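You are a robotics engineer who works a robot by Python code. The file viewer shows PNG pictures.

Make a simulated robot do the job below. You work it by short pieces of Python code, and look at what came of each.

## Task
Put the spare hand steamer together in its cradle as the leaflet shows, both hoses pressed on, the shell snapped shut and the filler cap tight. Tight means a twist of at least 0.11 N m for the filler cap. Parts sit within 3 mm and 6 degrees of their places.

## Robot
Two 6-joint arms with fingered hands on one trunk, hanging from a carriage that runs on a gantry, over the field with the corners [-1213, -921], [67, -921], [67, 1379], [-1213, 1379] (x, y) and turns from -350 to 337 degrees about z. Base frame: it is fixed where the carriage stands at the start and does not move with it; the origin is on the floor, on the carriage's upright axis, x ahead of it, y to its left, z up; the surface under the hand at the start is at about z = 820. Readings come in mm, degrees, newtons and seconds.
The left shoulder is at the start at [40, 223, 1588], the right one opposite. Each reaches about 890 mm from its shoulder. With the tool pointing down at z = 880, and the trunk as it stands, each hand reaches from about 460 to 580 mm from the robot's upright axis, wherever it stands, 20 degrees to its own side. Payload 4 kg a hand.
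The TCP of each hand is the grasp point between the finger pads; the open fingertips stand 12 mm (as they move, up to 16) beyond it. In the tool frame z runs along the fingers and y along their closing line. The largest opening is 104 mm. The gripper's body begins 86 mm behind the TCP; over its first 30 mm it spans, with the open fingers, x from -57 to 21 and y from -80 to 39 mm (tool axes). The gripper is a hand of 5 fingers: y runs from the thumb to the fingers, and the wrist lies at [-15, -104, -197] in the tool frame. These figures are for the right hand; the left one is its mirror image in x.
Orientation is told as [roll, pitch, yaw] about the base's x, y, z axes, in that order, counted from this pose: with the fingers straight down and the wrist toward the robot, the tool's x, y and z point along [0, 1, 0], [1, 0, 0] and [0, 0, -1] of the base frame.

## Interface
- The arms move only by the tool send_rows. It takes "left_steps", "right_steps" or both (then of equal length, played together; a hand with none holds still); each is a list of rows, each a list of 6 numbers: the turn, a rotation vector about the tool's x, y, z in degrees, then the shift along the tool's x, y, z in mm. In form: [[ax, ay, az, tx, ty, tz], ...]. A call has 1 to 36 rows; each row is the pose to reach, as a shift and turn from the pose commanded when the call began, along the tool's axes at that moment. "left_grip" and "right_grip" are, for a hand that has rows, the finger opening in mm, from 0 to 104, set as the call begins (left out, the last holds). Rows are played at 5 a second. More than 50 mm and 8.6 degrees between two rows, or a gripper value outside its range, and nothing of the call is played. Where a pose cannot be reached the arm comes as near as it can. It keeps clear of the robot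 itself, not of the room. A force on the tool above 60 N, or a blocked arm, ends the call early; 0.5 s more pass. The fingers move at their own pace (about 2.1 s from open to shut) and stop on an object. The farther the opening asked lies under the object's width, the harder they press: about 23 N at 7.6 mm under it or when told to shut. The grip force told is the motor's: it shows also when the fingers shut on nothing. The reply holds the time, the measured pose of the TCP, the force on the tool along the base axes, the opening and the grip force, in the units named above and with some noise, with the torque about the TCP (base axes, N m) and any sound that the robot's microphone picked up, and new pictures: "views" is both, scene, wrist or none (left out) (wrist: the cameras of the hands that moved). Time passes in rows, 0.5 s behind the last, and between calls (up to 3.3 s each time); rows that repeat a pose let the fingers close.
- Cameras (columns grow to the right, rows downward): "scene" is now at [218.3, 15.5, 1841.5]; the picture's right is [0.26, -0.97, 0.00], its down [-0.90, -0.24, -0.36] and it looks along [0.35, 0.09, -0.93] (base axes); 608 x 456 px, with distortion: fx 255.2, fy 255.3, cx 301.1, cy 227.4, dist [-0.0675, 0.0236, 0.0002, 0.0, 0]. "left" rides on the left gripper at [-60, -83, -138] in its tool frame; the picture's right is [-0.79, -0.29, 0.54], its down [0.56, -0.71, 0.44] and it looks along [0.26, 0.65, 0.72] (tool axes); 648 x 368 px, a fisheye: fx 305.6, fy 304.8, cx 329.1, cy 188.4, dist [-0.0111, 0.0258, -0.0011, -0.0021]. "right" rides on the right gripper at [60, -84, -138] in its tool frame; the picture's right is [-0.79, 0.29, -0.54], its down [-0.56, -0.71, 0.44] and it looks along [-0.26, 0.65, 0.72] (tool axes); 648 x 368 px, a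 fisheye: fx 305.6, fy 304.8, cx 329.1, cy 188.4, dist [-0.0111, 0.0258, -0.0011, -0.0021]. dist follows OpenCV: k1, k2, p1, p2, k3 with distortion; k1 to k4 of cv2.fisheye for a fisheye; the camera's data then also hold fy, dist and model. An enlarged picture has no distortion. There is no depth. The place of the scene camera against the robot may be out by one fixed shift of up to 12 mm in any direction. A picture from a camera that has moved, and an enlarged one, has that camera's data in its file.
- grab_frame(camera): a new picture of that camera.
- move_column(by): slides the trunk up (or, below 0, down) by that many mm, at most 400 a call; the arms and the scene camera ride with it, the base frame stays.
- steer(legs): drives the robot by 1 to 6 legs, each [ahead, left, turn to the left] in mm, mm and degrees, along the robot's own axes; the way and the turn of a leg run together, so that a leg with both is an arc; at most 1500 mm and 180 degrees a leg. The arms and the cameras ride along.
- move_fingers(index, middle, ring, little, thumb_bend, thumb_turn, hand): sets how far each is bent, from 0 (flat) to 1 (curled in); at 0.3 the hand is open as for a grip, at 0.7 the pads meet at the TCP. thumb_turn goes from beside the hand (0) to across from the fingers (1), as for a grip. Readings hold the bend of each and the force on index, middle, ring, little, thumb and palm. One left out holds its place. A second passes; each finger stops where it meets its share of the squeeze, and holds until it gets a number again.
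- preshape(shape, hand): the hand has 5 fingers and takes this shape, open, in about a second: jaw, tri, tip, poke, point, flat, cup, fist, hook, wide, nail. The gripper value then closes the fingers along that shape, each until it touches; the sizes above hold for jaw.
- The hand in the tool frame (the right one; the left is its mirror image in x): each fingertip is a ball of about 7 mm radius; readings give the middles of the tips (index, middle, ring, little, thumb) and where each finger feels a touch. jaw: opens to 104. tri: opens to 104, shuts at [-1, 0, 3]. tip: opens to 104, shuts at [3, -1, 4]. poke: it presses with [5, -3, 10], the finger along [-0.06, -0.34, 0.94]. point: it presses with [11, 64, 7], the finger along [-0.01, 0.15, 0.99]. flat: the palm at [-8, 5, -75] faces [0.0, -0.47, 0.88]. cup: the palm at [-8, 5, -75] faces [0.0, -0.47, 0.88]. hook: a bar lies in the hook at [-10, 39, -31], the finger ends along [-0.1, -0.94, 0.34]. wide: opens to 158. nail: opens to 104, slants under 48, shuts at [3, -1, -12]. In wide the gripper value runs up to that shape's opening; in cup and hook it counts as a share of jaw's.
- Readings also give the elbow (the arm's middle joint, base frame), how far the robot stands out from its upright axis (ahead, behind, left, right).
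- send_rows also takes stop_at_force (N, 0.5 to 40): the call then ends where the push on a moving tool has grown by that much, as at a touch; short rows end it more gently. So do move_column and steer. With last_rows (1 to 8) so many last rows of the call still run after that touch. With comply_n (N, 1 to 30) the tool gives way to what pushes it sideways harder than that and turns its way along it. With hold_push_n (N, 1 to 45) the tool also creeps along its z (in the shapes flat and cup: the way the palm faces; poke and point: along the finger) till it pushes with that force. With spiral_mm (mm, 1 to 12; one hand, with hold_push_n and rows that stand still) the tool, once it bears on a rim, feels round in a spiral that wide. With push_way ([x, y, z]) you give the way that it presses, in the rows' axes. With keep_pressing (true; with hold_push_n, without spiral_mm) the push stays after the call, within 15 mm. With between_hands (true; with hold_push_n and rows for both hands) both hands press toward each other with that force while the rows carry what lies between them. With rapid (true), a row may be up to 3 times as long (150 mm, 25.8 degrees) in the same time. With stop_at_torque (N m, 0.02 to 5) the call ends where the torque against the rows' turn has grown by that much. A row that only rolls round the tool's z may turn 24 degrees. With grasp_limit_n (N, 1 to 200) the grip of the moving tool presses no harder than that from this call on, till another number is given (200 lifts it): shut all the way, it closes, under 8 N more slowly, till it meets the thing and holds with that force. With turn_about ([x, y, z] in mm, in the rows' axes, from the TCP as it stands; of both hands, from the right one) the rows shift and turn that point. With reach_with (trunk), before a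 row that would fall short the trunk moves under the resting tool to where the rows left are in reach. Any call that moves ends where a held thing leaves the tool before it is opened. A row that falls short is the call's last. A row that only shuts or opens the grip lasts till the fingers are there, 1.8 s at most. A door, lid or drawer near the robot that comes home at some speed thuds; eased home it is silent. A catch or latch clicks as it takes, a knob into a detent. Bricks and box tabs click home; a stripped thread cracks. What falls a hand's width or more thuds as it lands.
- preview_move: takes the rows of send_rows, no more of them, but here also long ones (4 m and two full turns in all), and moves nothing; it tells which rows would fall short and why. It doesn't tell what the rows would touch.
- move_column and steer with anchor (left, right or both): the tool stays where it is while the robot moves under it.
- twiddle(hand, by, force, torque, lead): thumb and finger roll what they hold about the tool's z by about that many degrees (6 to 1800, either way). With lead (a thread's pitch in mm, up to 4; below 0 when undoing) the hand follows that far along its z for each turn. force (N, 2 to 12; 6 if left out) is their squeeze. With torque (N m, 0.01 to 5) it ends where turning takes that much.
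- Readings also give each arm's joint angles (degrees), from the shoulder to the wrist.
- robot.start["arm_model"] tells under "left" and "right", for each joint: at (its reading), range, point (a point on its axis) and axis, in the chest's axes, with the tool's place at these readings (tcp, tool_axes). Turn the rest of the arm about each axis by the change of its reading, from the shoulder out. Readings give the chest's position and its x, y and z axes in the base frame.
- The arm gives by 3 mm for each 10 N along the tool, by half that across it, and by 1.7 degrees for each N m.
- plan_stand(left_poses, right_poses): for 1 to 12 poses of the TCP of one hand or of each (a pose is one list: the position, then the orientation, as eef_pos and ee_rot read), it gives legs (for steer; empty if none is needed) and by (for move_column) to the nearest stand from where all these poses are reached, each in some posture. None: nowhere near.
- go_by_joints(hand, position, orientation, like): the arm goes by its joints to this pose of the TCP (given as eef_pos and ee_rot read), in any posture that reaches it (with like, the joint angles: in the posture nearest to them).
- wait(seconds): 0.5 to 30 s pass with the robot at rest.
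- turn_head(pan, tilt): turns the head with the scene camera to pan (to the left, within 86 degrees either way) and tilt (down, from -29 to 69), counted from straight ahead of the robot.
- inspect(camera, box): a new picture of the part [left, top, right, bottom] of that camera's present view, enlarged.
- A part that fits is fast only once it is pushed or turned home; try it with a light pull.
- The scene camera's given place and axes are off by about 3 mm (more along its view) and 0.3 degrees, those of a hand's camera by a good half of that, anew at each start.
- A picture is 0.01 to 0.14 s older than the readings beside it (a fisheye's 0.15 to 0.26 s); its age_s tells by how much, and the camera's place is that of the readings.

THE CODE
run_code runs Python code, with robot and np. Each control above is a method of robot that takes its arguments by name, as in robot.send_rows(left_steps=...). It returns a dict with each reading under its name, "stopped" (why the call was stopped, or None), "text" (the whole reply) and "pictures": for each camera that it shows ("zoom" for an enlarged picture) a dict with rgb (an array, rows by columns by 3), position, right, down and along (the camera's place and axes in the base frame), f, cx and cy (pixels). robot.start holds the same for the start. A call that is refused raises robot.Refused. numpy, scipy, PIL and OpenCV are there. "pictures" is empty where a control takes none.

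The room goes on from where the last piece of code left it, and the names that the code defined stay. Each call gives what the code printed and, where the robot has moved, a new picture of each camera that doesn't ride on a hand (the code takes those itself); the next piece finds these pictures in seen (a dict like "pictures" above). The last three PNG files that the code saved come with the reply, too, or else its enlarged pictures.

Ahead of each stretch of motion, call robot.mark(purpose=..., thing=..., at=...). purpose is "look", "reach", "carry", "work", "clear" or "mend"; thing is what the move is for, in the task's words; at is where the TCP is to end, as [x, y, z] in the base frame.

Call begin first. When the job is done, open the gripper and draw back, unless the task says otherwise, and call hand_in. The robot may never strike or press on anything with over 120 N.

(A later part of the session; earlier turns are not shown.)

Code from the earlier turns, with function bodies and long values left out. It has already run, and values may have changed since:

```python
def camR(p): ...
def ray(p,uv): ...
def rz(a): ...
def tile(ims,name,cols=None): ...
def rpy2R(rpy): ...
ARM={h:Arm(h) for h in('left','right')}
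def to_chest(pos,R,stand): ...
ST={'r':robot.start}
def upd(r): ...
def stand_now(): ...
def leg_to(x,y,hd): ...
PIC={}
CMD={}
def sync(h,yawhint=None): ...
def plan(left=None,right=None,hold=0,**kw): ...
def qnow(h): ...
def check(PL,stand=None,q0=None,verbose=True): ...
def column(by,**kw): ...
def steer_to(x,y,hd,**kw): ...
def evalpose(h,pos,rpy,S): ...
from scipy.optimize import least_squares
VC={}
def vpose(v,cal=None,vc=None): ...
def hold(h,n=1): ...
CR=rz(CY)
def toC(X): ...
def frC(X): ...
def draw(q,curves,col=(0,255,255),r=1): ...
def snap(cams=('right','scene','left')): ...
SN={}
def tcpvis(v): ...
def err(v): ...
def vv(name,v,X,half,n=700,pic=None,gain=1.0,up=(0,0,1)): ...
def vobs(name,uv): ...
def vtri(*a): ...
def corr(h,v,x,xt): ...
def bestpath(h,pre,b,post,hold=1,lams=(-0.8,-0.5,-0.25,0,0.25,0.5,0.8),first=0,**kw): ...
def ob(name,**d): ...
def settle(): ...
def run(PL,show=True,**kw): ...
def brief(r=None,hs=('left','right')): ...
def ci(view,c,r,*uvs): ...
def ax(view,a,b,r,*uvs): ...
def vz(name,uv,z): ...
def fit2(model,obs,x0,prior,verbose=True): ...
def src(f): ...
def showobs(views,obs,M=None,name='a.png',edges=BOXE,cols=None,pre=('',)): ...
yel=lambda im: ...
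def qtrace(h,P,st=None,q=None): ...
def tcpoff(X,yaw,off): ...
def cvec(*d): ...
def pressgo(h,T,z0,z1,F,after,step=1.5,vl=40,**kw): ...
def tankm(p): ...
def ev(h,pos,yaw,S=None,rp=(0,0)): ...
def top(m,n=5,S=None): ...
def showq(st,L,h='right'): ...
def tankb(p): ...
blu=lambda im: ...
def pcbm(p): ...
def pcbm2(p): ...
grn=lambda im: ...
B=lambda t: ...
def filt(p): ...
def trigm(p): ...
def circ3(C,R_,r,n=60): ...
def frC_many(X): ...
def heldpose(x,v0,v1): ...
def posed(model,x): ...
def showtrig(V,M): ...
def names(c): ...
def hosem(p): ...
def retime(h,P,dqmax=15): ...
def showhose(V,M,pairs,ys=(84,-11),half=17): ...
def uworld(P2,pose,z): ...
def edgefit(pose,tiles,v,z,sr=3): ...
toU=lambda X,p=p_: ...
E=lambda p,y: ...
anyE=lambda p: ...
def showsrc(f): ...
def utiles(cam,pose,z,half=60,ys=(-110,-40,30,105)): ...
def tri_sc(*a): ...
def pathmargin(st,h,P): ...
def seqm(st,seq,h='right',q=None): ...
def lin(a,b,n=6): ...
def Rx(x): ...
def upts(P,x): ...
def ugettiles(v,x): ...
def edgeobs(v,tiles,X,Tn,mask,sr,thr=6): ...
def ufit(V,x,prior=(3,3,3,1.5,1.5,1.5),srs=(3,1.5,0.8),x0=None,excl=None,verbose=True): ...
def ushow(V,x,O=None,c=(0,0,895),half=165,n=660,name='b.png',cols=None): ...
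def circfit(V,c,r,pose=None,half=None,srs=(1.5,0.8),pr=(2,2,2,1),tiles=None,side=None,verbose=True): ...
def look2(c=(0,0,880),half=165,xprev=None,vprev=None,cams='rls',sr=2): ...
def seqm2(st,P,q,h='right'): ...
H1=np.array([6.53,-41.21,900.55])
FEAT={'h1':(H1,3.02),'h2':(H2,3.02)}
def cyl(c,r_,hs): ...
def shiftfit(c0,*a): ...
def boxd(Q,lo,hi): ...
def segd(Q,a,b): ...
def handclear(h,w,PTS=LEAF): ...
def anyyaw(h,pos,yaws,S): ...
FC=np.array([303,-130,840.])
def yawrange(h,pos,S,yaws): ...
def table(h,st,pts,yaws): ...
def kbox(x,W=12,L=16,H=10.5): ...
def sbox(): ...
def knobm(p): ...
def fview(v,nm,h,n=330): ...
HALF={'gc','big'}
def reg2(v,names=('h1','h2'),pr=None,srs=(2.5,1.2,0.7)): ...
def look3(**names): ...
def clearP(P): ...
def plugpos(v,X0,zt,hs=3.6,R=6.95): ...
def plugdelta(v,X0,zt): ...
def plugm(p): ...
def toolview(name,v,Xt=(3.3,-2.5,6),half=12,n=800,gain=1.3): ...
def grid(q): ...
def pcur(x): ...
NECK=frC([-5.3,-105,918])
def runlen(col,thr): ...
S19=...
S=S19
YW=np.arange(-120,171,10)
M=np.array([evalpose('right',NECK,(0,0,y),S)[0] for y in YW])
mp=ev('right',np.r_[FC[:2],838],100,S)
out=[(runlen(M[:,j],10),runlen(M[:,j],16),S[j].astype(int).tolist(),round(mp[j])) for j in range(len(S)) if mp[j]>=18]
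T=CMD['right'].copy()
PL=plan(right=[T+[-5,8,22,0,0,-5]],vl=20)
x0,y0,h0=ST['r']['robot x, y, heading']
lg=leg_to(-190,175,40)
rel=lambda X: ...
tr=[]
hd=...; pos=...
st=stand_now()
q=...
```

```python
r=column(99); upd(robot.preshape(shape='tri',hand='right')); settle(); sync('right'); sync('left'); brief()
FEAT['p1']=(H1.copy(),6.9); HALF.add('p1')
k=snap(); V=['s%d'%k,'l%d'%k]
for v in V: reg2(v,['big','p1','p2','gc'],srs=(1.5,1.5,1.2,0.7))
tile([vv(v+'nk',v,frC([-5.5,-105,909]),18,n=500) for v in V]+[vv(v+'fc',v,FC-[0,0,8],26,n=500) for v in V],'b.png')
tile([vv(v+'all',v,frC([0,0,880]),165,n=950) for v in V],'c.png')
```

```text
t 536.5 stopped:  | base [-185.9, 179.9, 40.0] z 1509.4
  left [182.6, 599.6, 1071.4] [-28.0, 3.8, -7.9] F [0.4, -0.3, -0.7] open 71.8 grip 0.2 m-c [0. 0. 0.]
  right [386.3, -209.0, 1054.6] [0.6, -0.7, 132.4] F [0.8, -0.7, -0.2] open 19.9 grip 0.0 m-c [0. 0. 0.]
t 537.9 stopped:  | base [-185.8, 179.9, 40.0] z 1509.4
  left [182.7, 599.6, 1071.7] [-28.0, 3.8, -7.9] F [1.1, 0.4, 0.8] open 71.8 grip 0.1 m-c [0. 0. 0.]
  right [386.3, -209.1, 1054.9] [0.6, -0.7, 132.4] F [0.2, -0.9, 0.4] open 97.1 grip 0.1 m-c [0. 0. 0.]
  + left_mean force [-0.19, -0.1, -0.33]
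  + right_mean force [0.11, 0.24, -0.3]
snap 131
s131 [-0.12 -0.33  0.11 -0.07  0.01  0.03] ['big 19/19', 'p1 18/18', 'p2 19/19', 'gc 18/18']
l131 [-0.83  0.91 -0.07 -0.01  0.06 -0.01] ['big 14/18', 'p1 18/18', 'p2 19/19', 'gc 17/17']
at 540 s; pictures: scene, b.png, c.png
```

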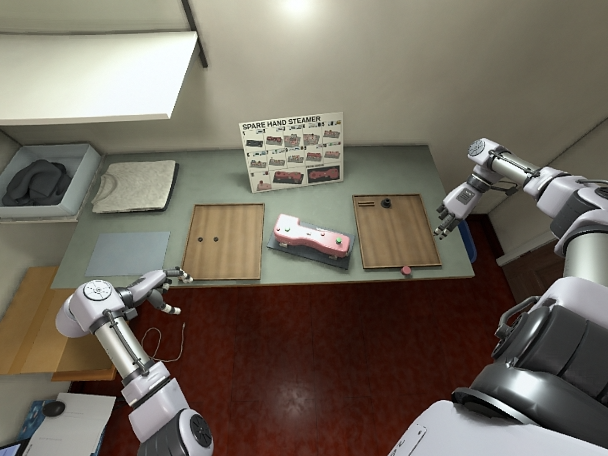

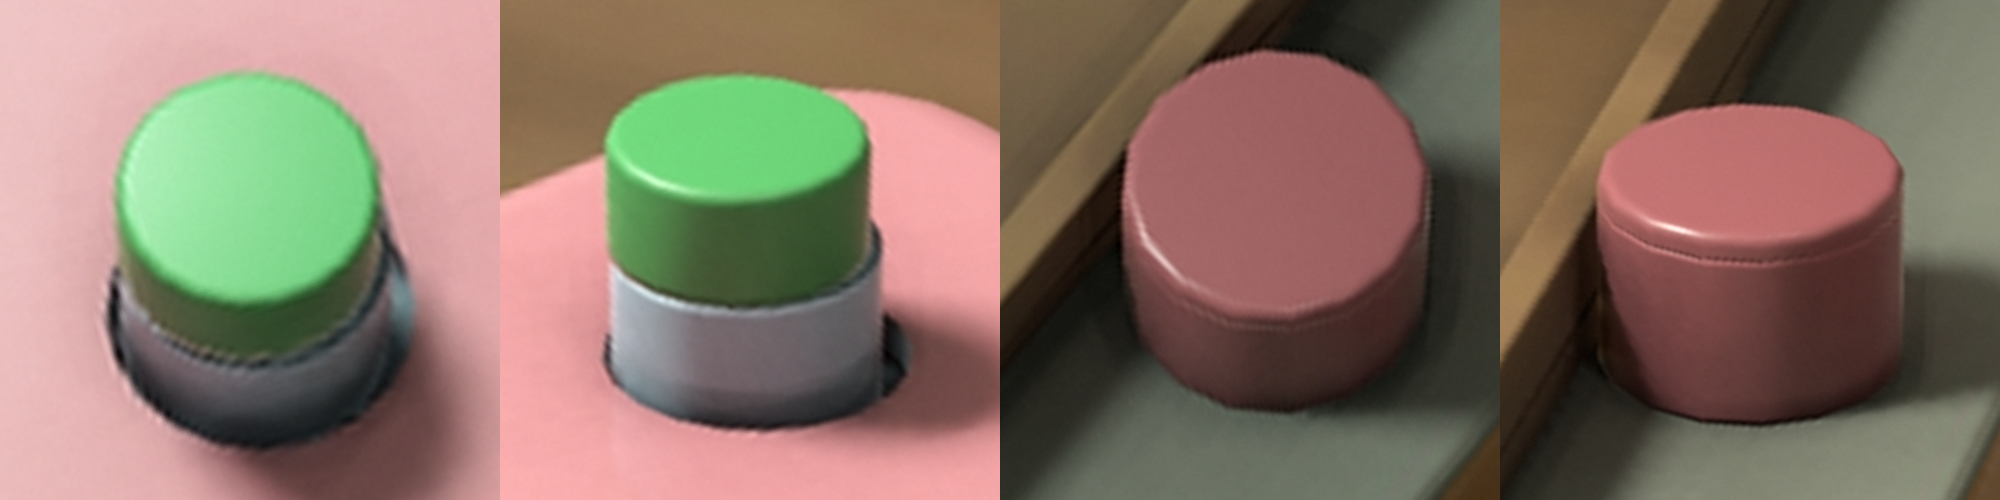

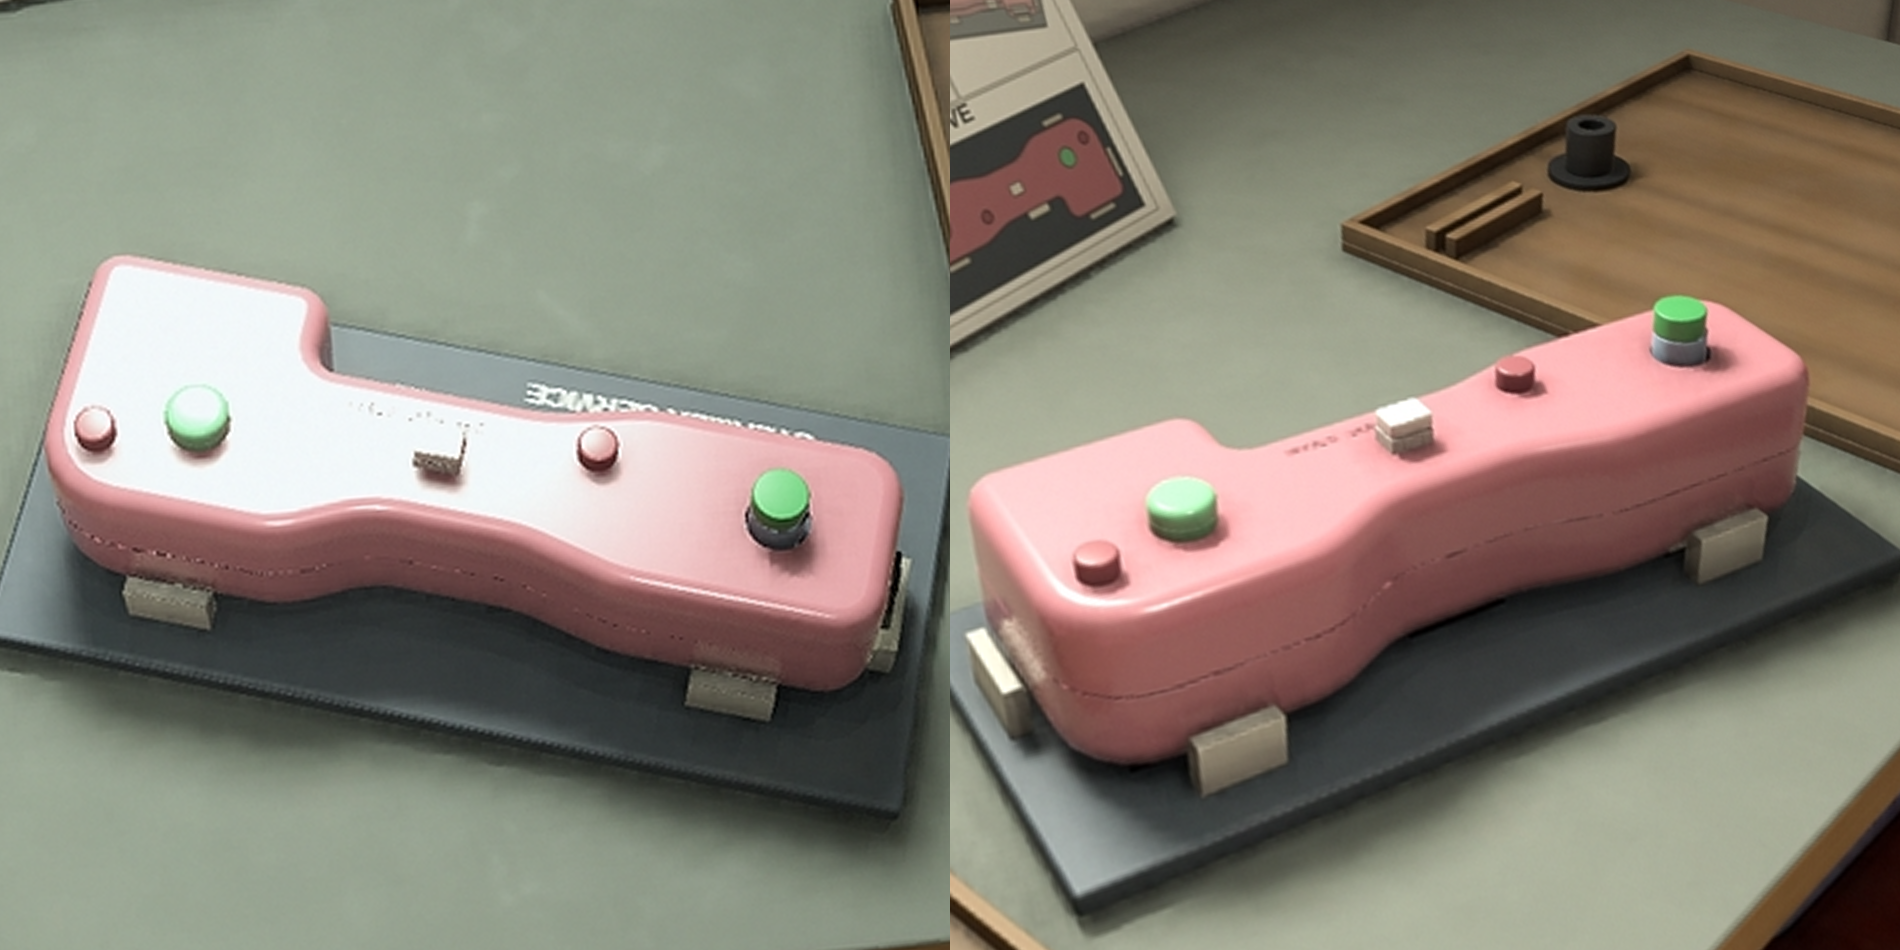

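```python
def cylm(p): R,H=p; return {'c':(0,0,H/2),'bb':(0,0,0),'tt':(0,0,H),'R':R}
obs=ax('s131nk','bb','tt','R',(122,290),(393,290))+ax('l131nk','bb','tt','R',(110,310),(381,290))+ci('s131nk','tt','R',(257,367),(170,340),(345,338))+ci('l131nk','tt','R',(245,310),(160,296),(335,295))
xn,M=fit2(cylm,obs,[-5.3,-105,900.5,0,0,0,9.75,9],[2,2,.01,.01,.01,.01,.5,2]); NK=np.r_[xn[:2],xn[2]+xn[7]]
print('filter top',vtri(('s131nk',(247,188)),('l131nk',(237,135))))
obs=ax('s131fc','bb','tt','R',(124,220),(429,220))+ax('l131fc','bb','tt','R',(98,220),(404,260))+ci('s131fc','bb','R',(276,411),(180,378),(380,375))+ci('l131fc','bb','R',(251,424),(160,408),(350,405))+ob('s131fc',tt=(276,180))+ob('l131fc',tt=(251,173))
xc,M=fit2(cylm,obs,np.r_[toC([303,-130,820.5]),0,0,0,15.8,21],[4,4,2,.01,.01,.01,1,3]); FCb=frC(xc[:3]); print(FCb,NK)
w1=frC(vz('s131fc',(25,290),836)); w2=frC(vz('s131fc',(250,25),836)); print('wall outer top edge',w1,w2)
```

```text
pose [  -4.78 -105.41  900.5     0.     -0.     -0.      9.87    8.54] 
  sd [0.23 0.17 0.01 0.01 0.01 0.01 0.11 0.22] 
  res [0.24 0.15 0.07 0.22 0.25 0.16 0.27 0.09 0.01 0.05]
filter top (array([  -4.85, -104.69,  918.1 ]), array([0.26, 0.26]))
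pose [ -15.62 -385.16  817.03   -0.      0.      0.     16.05   20.9 ] 
  sd [0.18 0.22 0.21 0.01 0.01 0.01 0.11 0.26] 
  res [0.48 0.24 0.17 0.24 0.32 0.17 0.47 0.09 0.02 0.18 0.37 0.23]
[ 304.08 -135.7   817.03] [  -4.78 -105.41  909.04]
wall outer top edge [ 317.78 -110.84  836.  ] [ 317.32 -149.97  836.  ]
at 540 s; pictures: none, as the robot has not moved
```

```python
FC=np.array([302.5,-132,841.5]); G=np.r_[FC[:2],868,0,0,98]
PL=bestpath('right',[],G+[0,0,40,0,0,0],[G],hold=0); PL=retime('right',PL['right'],dqmax=12)
r=run(PL,right_grip=44); settle(); k=snap(); v='r%d'%k; print(tcpvis(v)[0],err(v))
tile([vv(c+str(k)+'v',c+str(k),FC-[0,0,h0],h,n=660,gain=1.2) for c,h,h0 in[('r',34,10),('s',55,-5),('l',55,-5)]],'b.png')
```

```text
lam 0 right rows 8 margins [32. 73. 40. 39. 29. 41.] err 0.0 maxdq 8 qend [ -24.   52.   63.  111.  -57. -112.] elbow [ 114. -212. 1302.] wrist [ 332. -233. 1065.]
t 544.3 stopped:  | base [-185.8, 179.9, 40.0] z 1509.4
  right [303.9, -132.1, 867.5] [-0.2, -0.2, 98.0] F [-0.6, -0.7, -1.2] open 42.5 grip 0.2 m-c [ 1.4 -0.1 -0.5]
snap 132
[ 302.79 -131.26  868.8 ] [0.29 0.74 0.8 ]
at 545 s; pictures: scene, b.png
```

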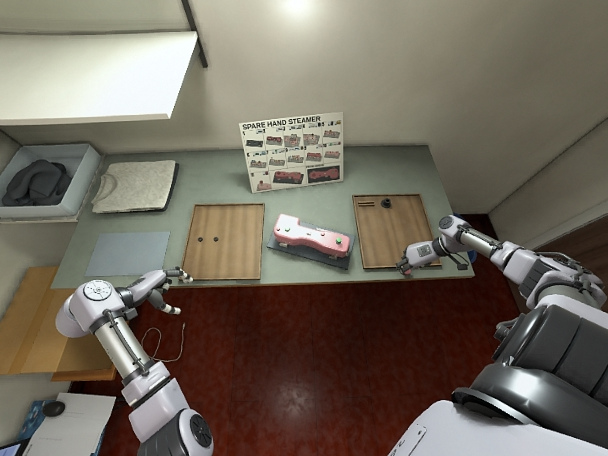

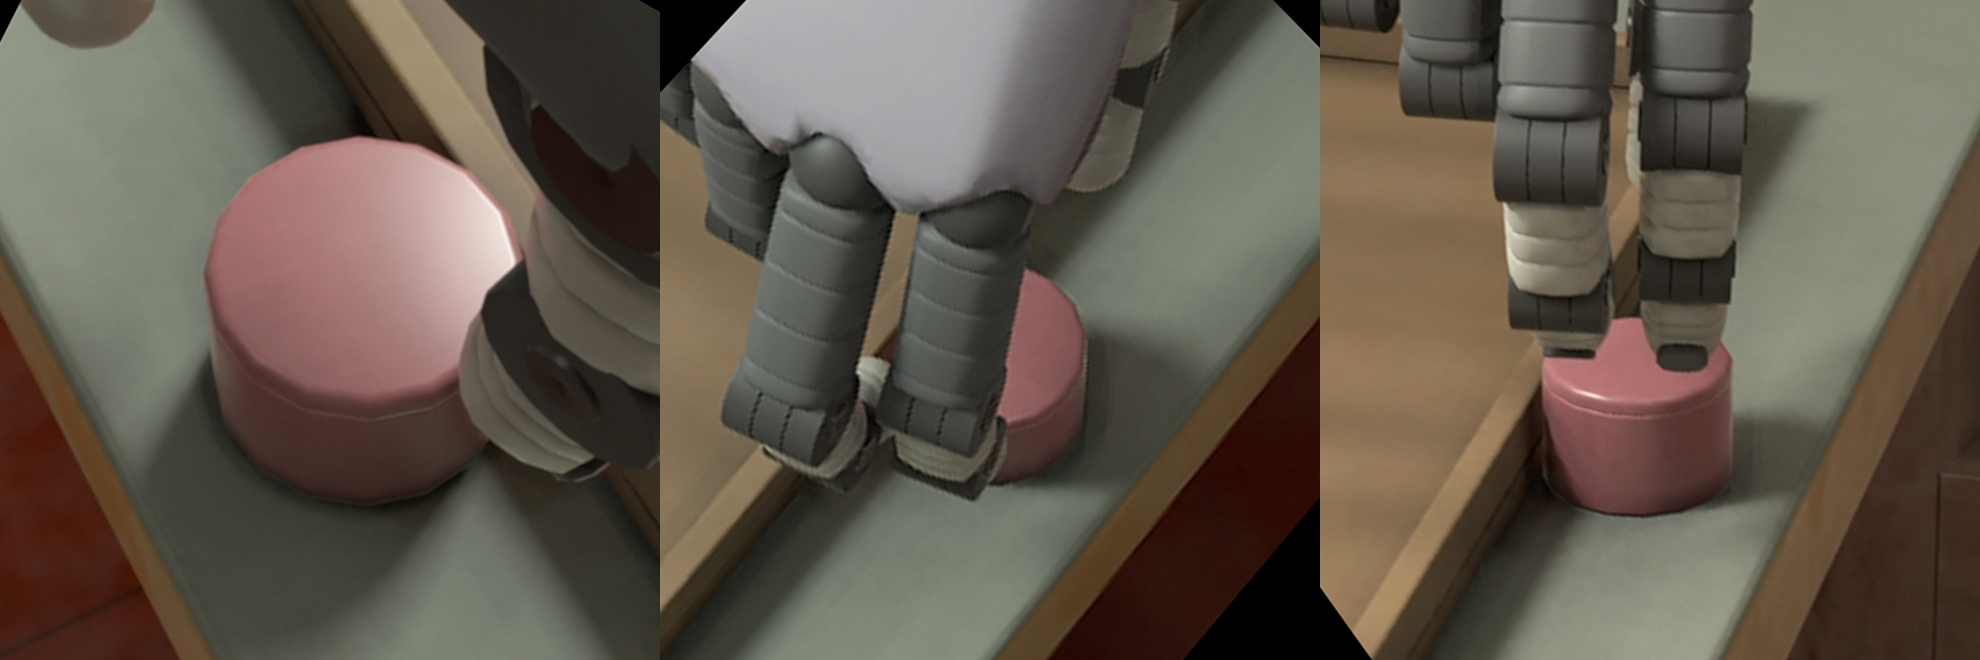

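```python
obs=ax('r132v','bb','tt','R',(206,280),(212,360))+ci('r132v','bb','R',(250,460),(305,495),(370,506),(430,490),(478,452))+ci('r132v','tt',15.3,(240,190),(300,148),(360,136),(420,146),(470,178),(508,225))
xc,M=fit2(cylm,obs,np.r_[toC([304,-133,821.8]),0,0,0,15.9,20.4],[4,4,.3,.01,.01,.01,.3,1]); Xc=frC(xc[:3]); p,R=tcpvis('r132'); print(Xc,'in tool',R.T@(Xc-p))
for uv,z in(((295,5),821.8),((358,108),821.8),((345,5),837.3),((440,150),837.3),((660,560),821.8)): print(frC(vz('r132v',uv,z)).round(1))
```

```text
pose [ -15.01 -382.37  821.78    0.      0.     -0.     15.64   21.6 ] 
  sd [0.12 0.27 0.3  0.01 0.01 0.01 0.16 0.35] 
  res [0.21 0.01 0.01 0.01 0.15 0.03 0.08 0.13 0.09 0.21 0.15 0.26 0.12]
[ 305.56 -133.25  821.78] in tool [-2.41 -2.31 47.02]
[322.9 -85.2 821.8]
[ 322.2 -102.3  821.8]
[322.  -99.3 837.3]
[ 321.5 -121.2  837.3]
[ 322.  -166.8  821.8]
at 545 s; pictures: none, as the robot has not moved
```

```python
G=CMD['right'].copy(); G[:2]+=[1.8,-1.75]; G[2]=838.8
r=run(plan(right=[G+[0,0,18,0,0,0],G],vl=8),stop_at_force=3)
if not r['stopped']:
    r=run(hold('right',1),right_grip=12,grasp_limit_n=15)
    print([l for l in r['text'].split('\n') if l.startswith('right_f')])
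settle(); k=snap(); v='r%d'%k; print(tcpvis(v)[0],err(v)); brief(hs=['right'])
tile([vv(c+str(k)+'v',c+str(k),Xc+[0,0,10],h,n=660,gain=1.2) for c,h in[('r',30),('s',45),('l',40)]],'b.png')
```

```text
t 546.5 stopped:  | base [-185.8, 179.9, 40.0] z 1509.4
  right [304.2, -133.4, 839.3] [-0.2, -0.1, 98.0] F [-0.1, -0.2, -0.6] open 42.5 grip 0.0 m-c [-0.1  0.3  0.5]
t 547.8 stopped:  | base [-185.8, 179.9, 40.0] z 1509.4
  right [304.4, -133.7, 839.6] [-0.2, -0.1, 98.0] F [-0.5, -0.2, 0.6] open 24.6 grip 15.1 m-c [0.1 0.1 0.8]
  + right_mean force [-0.09, 0.16, 0.14]
  + right_touch [[5.1, 14.5, 2.4], [-8.8, 15.5, 3.1], None, None, [-1.0, -13.6, 1.7]]
['right_finger forces: [6.8, 6.9, 0.0, 0.0, 13.8, 0.0]', 'right_fingertips: [[6.9, 18.9, 3.2], [-10.8, 20.0, 3.3], [-26.6, -6.9, -59.3], [-41.9, -9.6, -64.5], [-0.4, -18.2, 1.6]]']
snap 133
[ 304.07 -132.2   840.33] [-0.23  1.55  1.53]
t 548.3 stopped:  | base [-185.8, 179.9, 40.0] z 1509.4
  right [304.4, -133.5, 839.5] [-0.2, -0.1, 98.0] F [-0.2, -1.8, 0.1] open 23.9 grip 14.5 m-c [0.1 0.2 0.7]
  + right_mean force [0.08, -0.27, -0.08]
  + right_touch [[4.8, 15.2, 2.9], [-8.1, 15.2, 3.4], None, None, [-1.7, -13.7, 1.3]]
at 548 s; pictures: scene, b.png
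```

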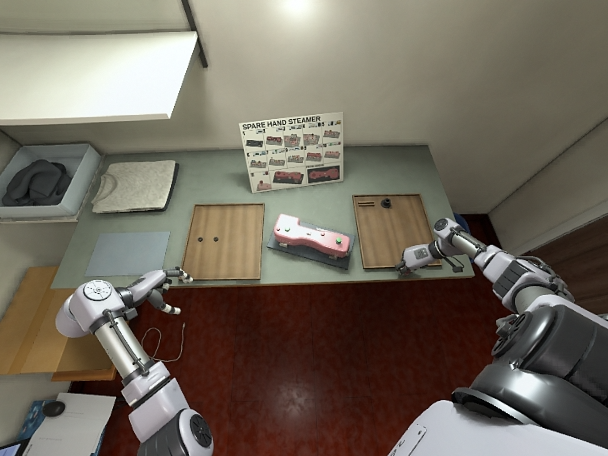

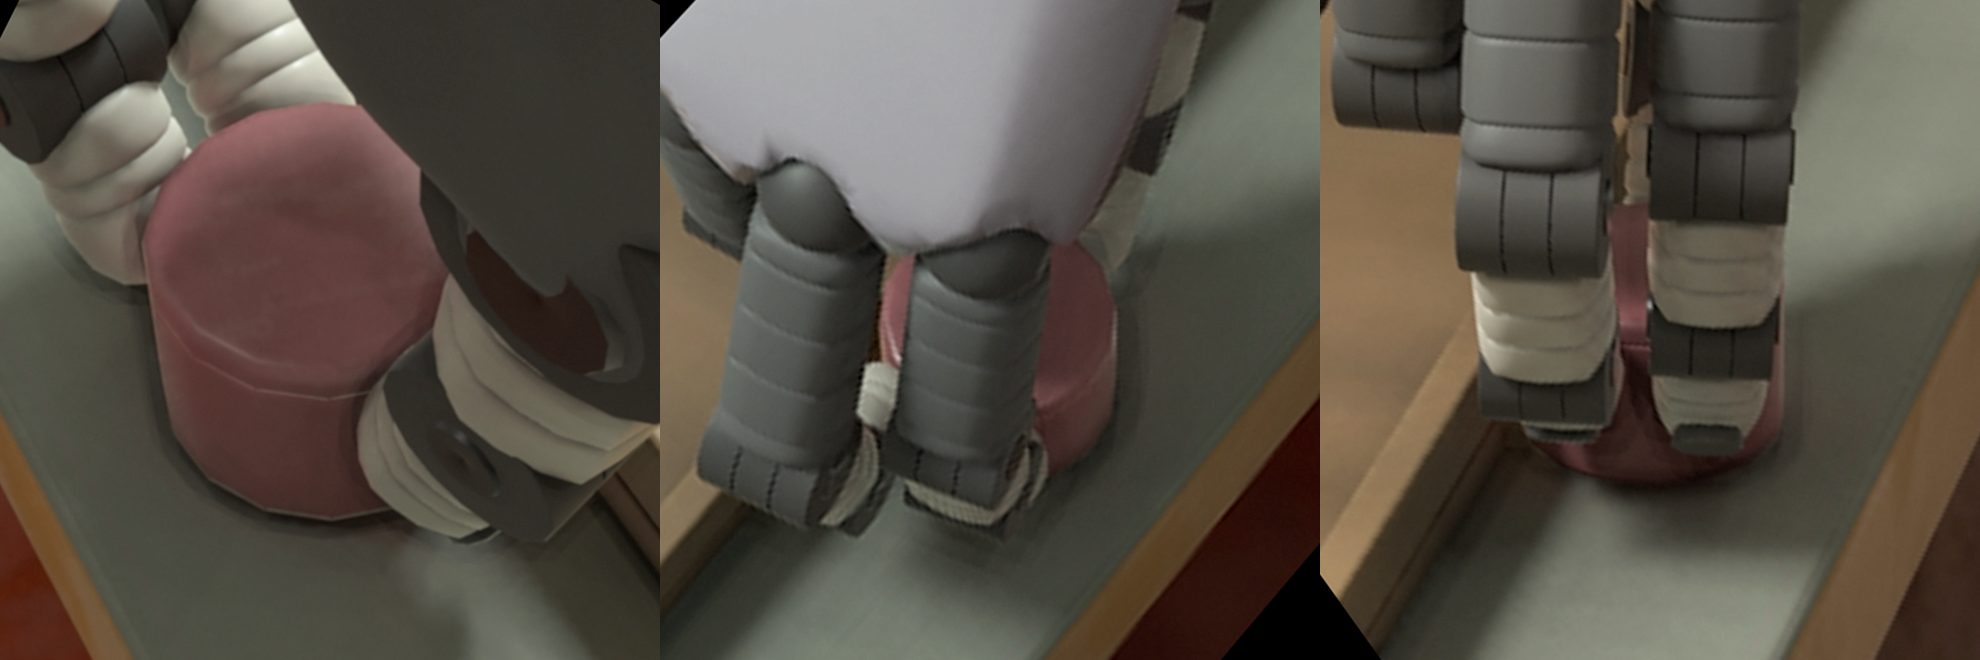

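```python
def capm(p): R,Hs,H=p; return {'c':(0,0,10),'bb':(0,0,0),'ss':(0,0,Hs),'tt':(0,0,H-0.5),'R':R,'Rv':R+0.15,'Rt':R-0.25}
q=vv('r133w','r133',Xc+[0,0,10],24,n=950,pic=PIC['r133v'],gain=1.3); q2=vv('r132w','r132',Xc+[0,0,10],24,n=950,pic=PIC['r132v'],gain=1.2); tile([q,q2],'b.png')
```

```text
at 548 s; pictures: b.png
```

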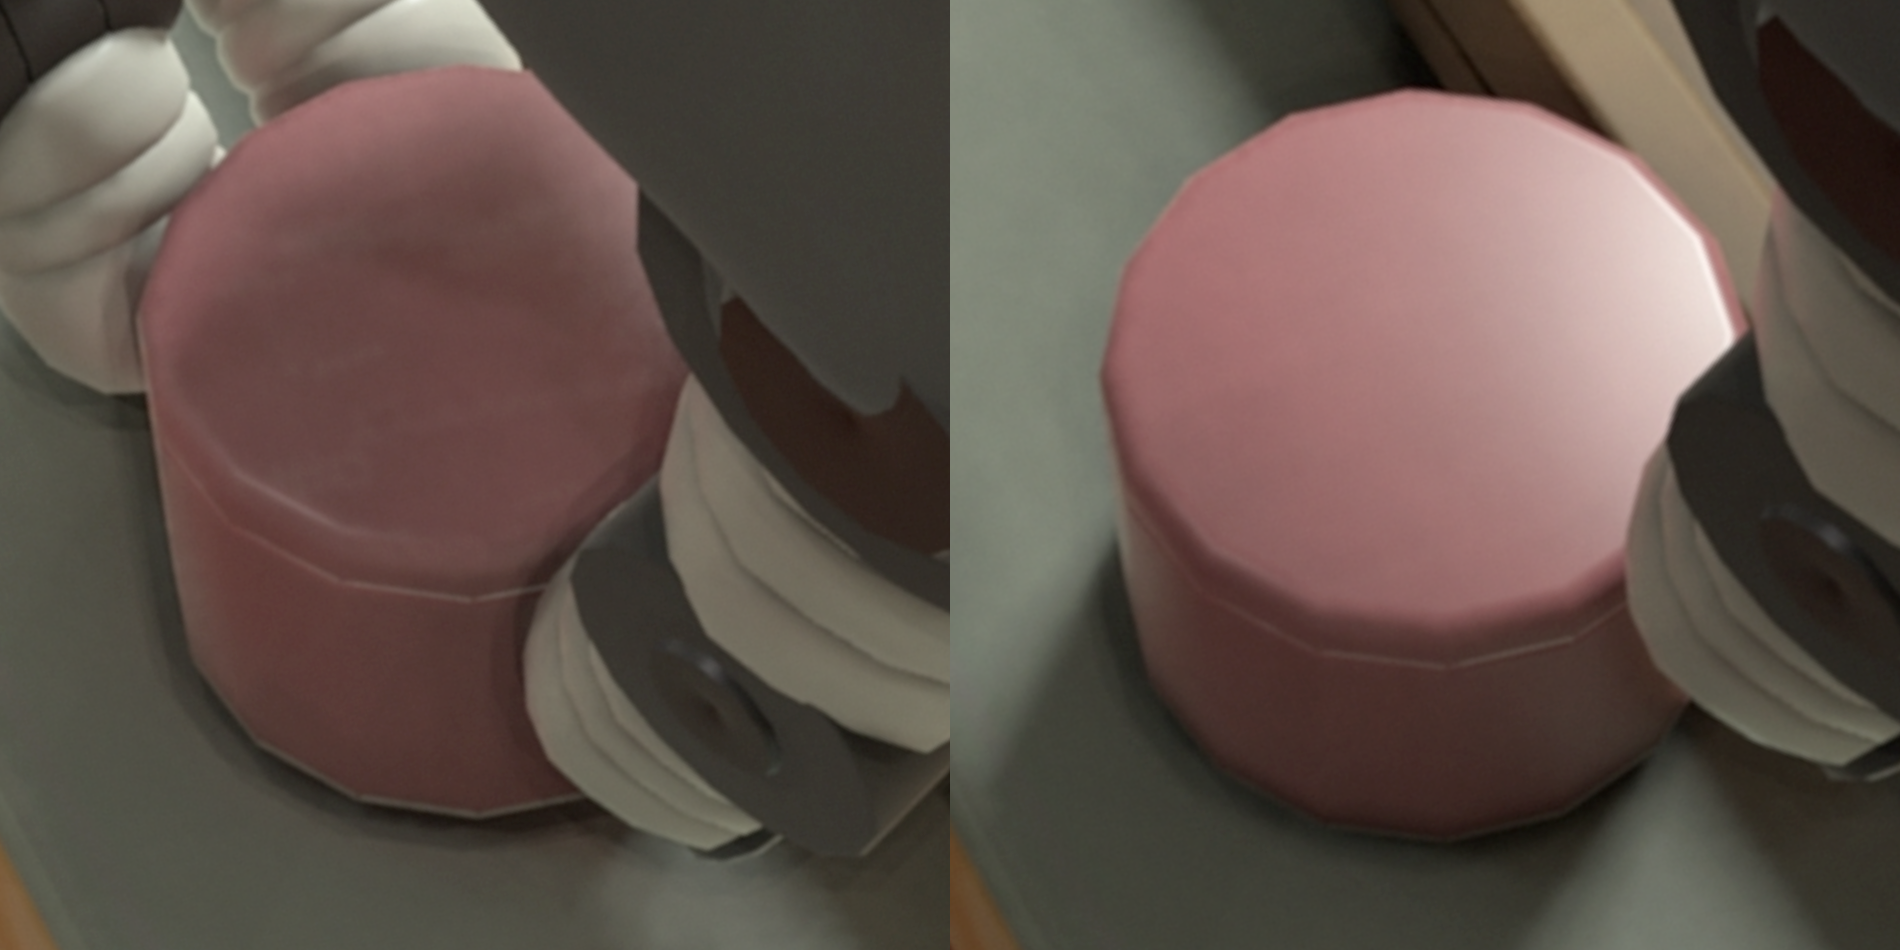

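```python
def capm(p):
    R,Hs,Ht,Rt=p; d={'c':(0,0,10)}
    for i in range(-8,9):
        a=np.radians(22.5*i); u=np.array([np.cos(a),np.sin(a)])
        d['b%d'%i]=(*(R*u),0); d['s%d'%i]=(*(R*u),Hs); d['t%d'%i]=(*(Rt*u),Ht)
    return d
C=toC(vpose('r132')[0]); a0=np.degrees(np.arctan2(*(C-xc[:3])[1::-1])); print(a0)
o1=ob('r132w',**{'s-1':(368,651),'s0':(499,666),'s1':(625,639),'b-1':(375,825),'b0':(500,843),'b1':(615,815),'b-2':(265,765),'t-5':(173,268),'t-6':(238,177),'t-7':(340,115),'t-8':(460,88),'t7':(580,103),'t6':(682,155),'t5':(760,238)})
x1,M=fit2(capm,o1,np.r_[xc[:3],0,0,a0,16,18,20,15.8],[2,2,.3,.1,.1,20,.3,1,1,.3])
o2=ob('r133w',**{'s-2':(232,527),'s-1':(342,581),'s0':(475,599),'b-3':(195,665),'b-2':(256,746),'b-1':(358,800),'b0':(480,818),'t-5':(168,215),'t-7':(340,85),'t-8':(458,65)})
x2,M=fit2(capm,o2,np.r_[x1[:2],821.3,0,0,a0,x1[6:]],[3,3,1,4,4,20,.02,.05,.05,.02])
p,R=tcpvis('r133'); print('bottom centre in tool',R.T@(frC(x2[:3])-p),'axis in tool',R.T@CR@Rx(x2)[:,2])
```

```text
-101.20183043859126
pose [ -14.82 -381.95  821.8    -0.     -0.    -97.68   16.11   18.69   20.63   15.7 ] 
  sd [0.08 0.23 0.3  0.1  0.1  0.21 0.16 0.31 0.33 0.12] 
  res [0.15 0.1  0.13 0.08 0.25 0.18 0.26 0.09 0.08 0.07 0.19 0.1  0.17 0.19]
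pose [ -14.82 -381.33  822.83    1.05   -2.23  -98.73   16.11   18.69   20.65   15.7 ] 
  sd [0.13 0.41 0.55 0.43 0.47 0.34 0.02 0.05 0.05 0.02] 
  res [0.16 0.04 0.05 0.31 0.08 0.09 0.18 0.22 0.15 0.11]
bottom centre in tool [-1.91 -0.43 17.51] axis in tool [-0.01  0.04 -1.  ]
at 548 s; pictures: none, as the robot has not moved
```

```python
XC=x2[:6].copy(); CAPD=x2[6:].copy(); A=CMD['right'].copy()
Bh=corr('right','r133',XC,np.r_[NK[:2],923,0,0,XC[5]+54]); print(Bh)
PL=plan(right=[A+[-1,0,28,0,0,0],np.r_[335,-50,935,Bh[3]*.4,Bh[4]*.4,118],Bh+[-6,-18,16,0,0,-3],Bh],blend=40,vl=32); PL=retime('right',PL['right'],dqmax=11)
P=np.r_[[A+[-0.5,0,4,0,0,0]],PL['right']]; check({'right':P}); print(P.round(0))
robot.mark(purpose='carry',thing='filler cap',at=[float(Bh[0]),float(Bh[1]),922.0])
r=run({'right':P}); settle()
V=look3(r='p1',s='p1 p2 gc',l='big p1 p2 gc'); xc=heldpose(XC,'r133',V[0]); print(xc.round(2),NK)
def ccur(x):
    M=capm(CAPD); return [upts([M[k] for k in M if k[0]==c_],x) for c_ in 'bs']
tile([draw(vv(v+'v',v,frC(NK+[0,0,14]),30,n=660,gain=1.15),ccur(xc)+cyl(NK,9.87,[0])) for v in V],'b.png')
```

```text
[404.05 122.07 938.95  -0.44  -2.43 151.99]
right rows 14 margins [42. 49. 27. 55. 10. 43.] err 0.0 maxdq 8 qend [  28.   26.   47.   53. -104. -129.] elbow [ 216.   30. 1250.] wrist [ 510.   81. 1132.]
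[[ 304. -134.  843.    0.    0.   98.]
 [ 305. -132.  848.   -0.   -0.   98.]
 [ 307. -126.  867.   -0.   -0.  100.]
 [ 313. -107.  888.   -0.   -0.  104.]
 [ 322.  -85.  906.   -0.   -1.  110.]
 [ 330.  -63.  923.   -0.   -1.  115.]
 [ 340.  -38.  935.   -0.   -1.  120.]
 [ 351.  -11.  940.   -0.   -1.  126.]
 [ 362.   15.  943.   -0.   -2.  131.]
 [ 373.   42.  947.   -0.   -2.  137.]
 [ 384.   69.  950.   -0.   -2.  142.]
 [ 395.   96.  950.   -0.   -2.  147.]
 [ 401.  114.  944.   -0.   -2.  151.]
 [ 404.  122.  939.   -0.   -2.  152.]]
t 551.6 stopped:  | base [-185.8, 179.9, 40.0] z 1509.4
  right [406.5, 121.5, 939.2] [-0.4, -2.7, 151.8] F [0.1, 0.3, 0.0] open 23.0 grip 15.2 m-c [ 2.4 -0.6  0.2]
  + right_touch [[5.1, 15.2, 2.9], [-9.1, 14.8, 2.8], None, None, [-1.2, -13.6, 2.2]]
snap 134
r134 no features
s134 [-0.12 -0.33  0.13 -0.08  0.01  0.05] ['p1 18/18', 'p2 19/19', 'gc 18/18']
l134 [-0.94  1.07  0.12 -0.01  0.05 -0.02] ['big 16/18', 'p1 18/18', 'p2 17/17', 'gc 17/17']
[  -1.46 -107.01  921.1    -0.26   -0.12  -45.09] [  -4.78 -105.41  909.04]
at 552 s; pictures: scene, b.png
```

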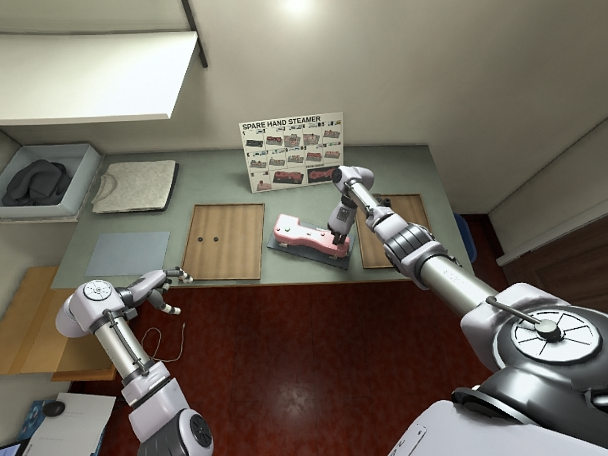

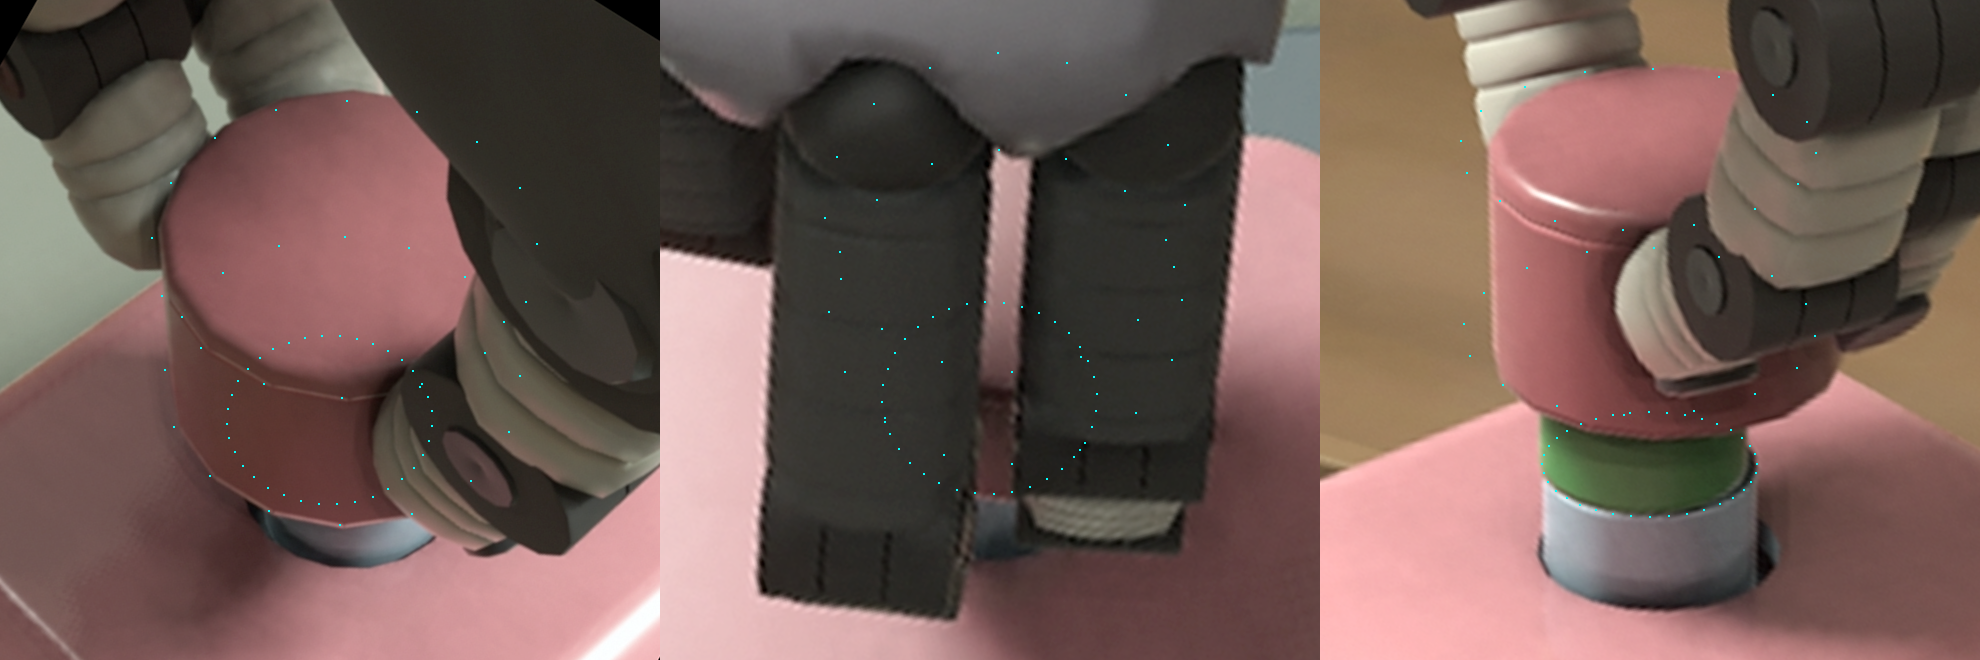

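```python
def regpts(v,name,feat,pts,pr=(2,2,1.2,.1,.1,.1)):
    c,r_=FEAT[feat] if isinstance(feat,str) else feat; D=[]
    for uv in pts:
        p,u=vobs(name,uv); D.append(camR(p).T@ray(p,u))
    w0=VC[v].copy(); cb=frC(c)
    def f(w):
        P,R=vpose(v,vc=w); d=np.array(D)@R.T; Y=P+d*((cb[2]-P[2])/d[:,2])[:,None]; return np.r_[(np.linalg.norm(Y-cb,axis=1)-r_)/0.2,(w-w0)/np.array(pr)]
    s=least_squares(f,w0); VC[v]=s.x; print(v,s.x.round(2),(s.fun[:len(pts)]*0.2).round(2))
regpts('r134','r134v','big',[(247,508),(262,532),(295,557),(345,568),(395,561),(425,546)])
print(heldpose(XC,'r133','r134').round(2))
tile([draw(vv(v+'w',v,frC(NK+[0,0,12]),25,n=950,gain=1.15,pic=PIC[v+'v']),cyl(FEAT['big'][0],11.13,[0])) for v in('r134','l134')],'b.png')
```

```text
r134 [-3.08 -1.57 -1.32 -0.    0.03  0.02] [-0.08  0.02  0.1  -0.06 -0.03  0.05]
[  -4.39 -108.48  921.38   -0.28   -0.11  -45.08]
at 552 s; pictures: b.png
```

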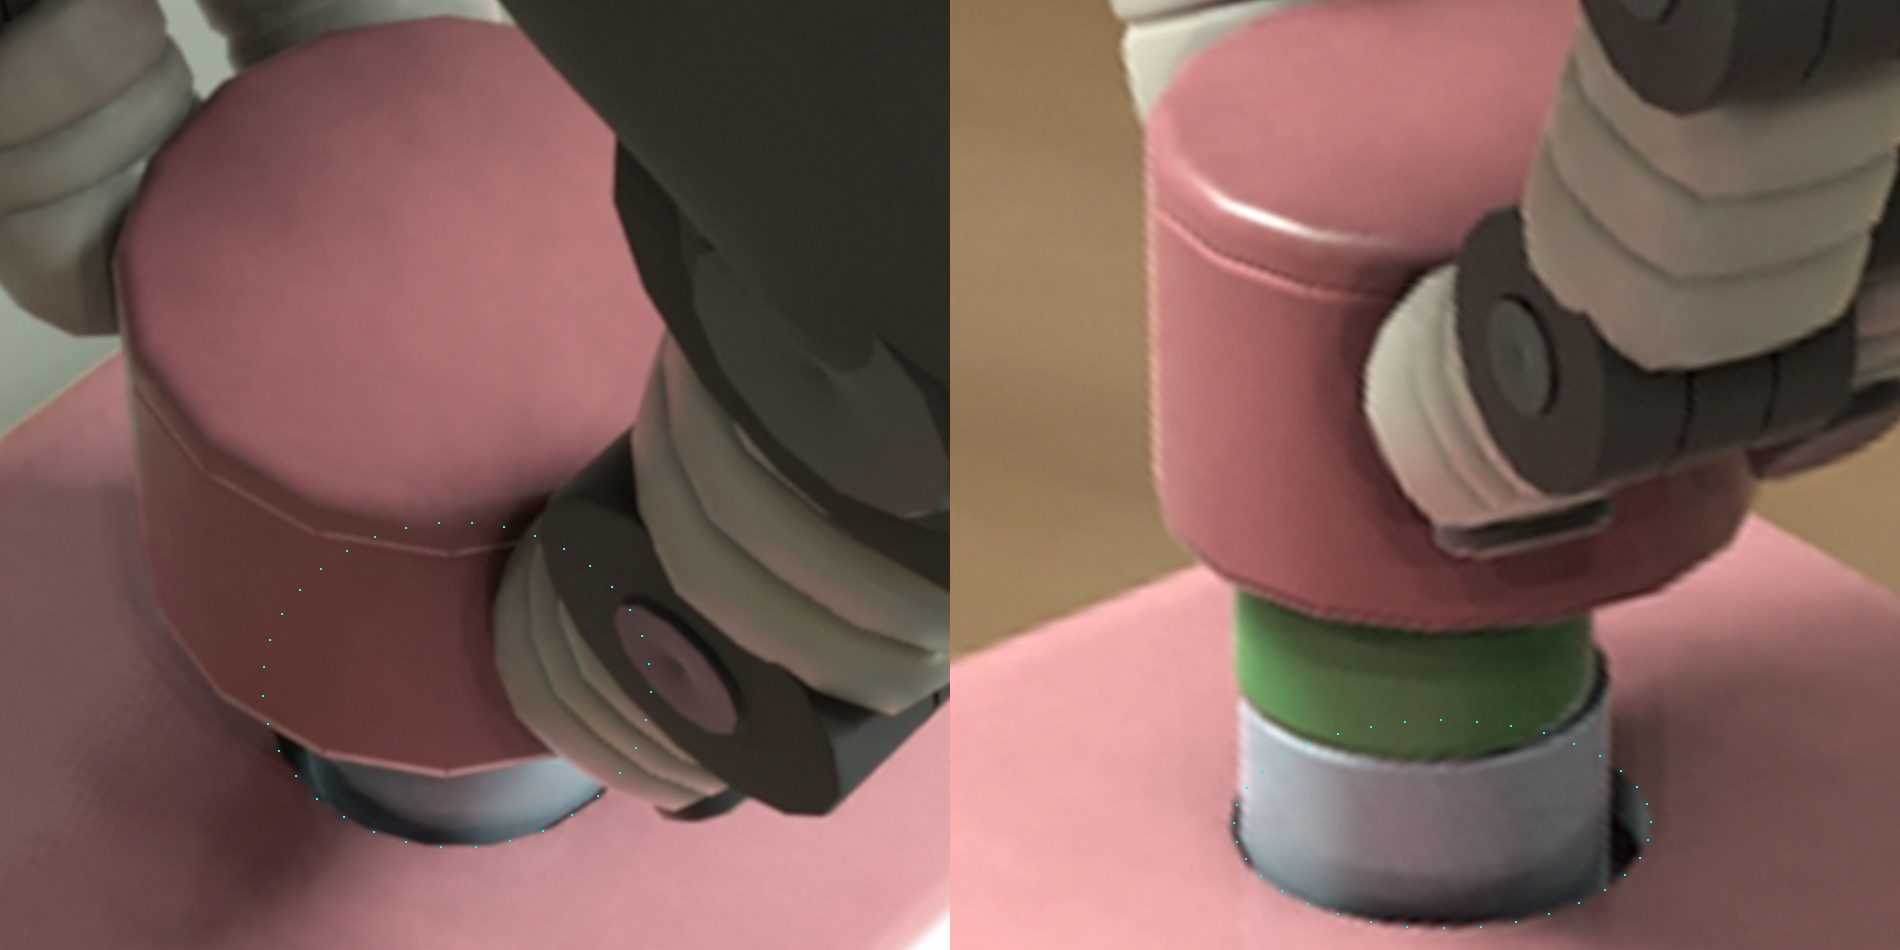

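```python
def capm2(p):
    d=capm(p); d.update({'bb':(0,0,0),'ss':(0,0,p[1]),'Rm':p[0]-0.2}); return d
o=ob('r134w',**{'s-2':(207,473),'s-1':(319,532),'s0':(453,554),'b-3':(158,603),'b-2':(219,690),'b-1':(324,752),'b0':(447,774),'t-5':(152,162),'t-7':(332,33),'t-8':(450,15)})
o+=ax('l134w','bb','ss','Rm',(197,220),(205,460),(806,480))+ci('l134w','bb','Rm',(240,555),(370,612),(490,632),(600,624),(700,595),(770,555))+ci('l134w','ss','Rm',(260,245),(350,285),(420,298))
o+=ci('s134v','bb','Rm',(338,497))+ci('s134v','ss','Rm',(335,393))
xc,M=fit2(capm2,o,np.r_[-4.4,-108.5,921,0,0,-45,CAPD],[3,3,3,4,4,5,.05,.1,.1,.05]); print(NK); ax_=Rx(xc)[:,2]; print('axis',ax_.round(3))
```

```text
pose [  -4.94 -107.45  919.85   -1.03    0.67  -45.24   16.09   18.83   20.7    15.71] 
  sd [0.13 0.12 0.09 0.33 0.39 0.31 0.04 0.08 0.09 0.05] 
  res [0.03 0.14 0.16 0.08 0.15 0.14 0.18 0.08 0.14 0.18 0.03 0.07 0.06 0.04 0.06 0.29 0.31 0.21 0.2  0.34 0.02 0.05 0.35 1.03]
[  -4.78 -105.41  909.04]
axis [0.02 0.   1.  ]
at 552 s; pictures: none, as the robot has not moved
```

```python
xcur=xc[:6].copy(); T1=corr('right','r134',xcur,np.r_[NK[0],NK[1]+0.1,919.6,0,0,xcur[5]]); print(T1-CMD['right'])
r=run({'right':np.r_[[T1],[T1],lin(T1,T1-[0,0,8,0,0,0],4)]},stop_at_force=2.5); settle()
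vprev='r134'; V=look3(r='p1',s='p1 p2 gc',l='big p1 p2 gc'); VC[V[0]]=VC['r134'].copy(); VC[V[0]][:3]=0; VC[V[0]][:3]=SN[int(V[0][1:])]['meas']['right'][0]+(tcpvis('r134')[0]-SN[134]['meas']['right'][0])-tcpvis(V[0])[0]
xh=heldpose(xcur,'r134',V[0]); print(xh.round(2))
tile([draw(vv(v+'v',v,frC(NK+[0,0,8]),26,n=660,gain=1.15),ccur(np.r_[NK[:2],911.6,0,0,xcur[5]])+cyl(FEAT['big'][0],11.13,[0])) for v in V],'b.png')
```

```text
[ 0.43  2.02 -0.25 -0.44  1.15  0.01]
t 553.7 stopped:  | base [-185.8, 179.9, 40.0] z 1509.4
  right [406.2, 124.4, 931.1] [-0.9, -1.4, 151.8] F [1.0, -0.5, 0.2] open 23.0 grip 14.5 m-c [1.7 0.3 0.4]
  + right_touch [[4.6, 15.0, 3.0], [-8.7, 15.0, 3.0], None, None, [-0.7, -14.2, 2.0]]
snap 135
r135 no features
s135 [-0.15 -0.33  0.18 -0.08  0.01  0.04] ['p1 18/18', 'p2 19/19', 'gc 17/18']
l135 [-1.04  1.24  0.08 -0.01  0.06 -0.02] ['big 17/18', 'p1 18/18', 'p2 19/19', 'gc 17/17']
[  -5.92 -104.45  911.86    0.1    -0.03  -45.17]
at 554 s; pictures: scene, b.png
```

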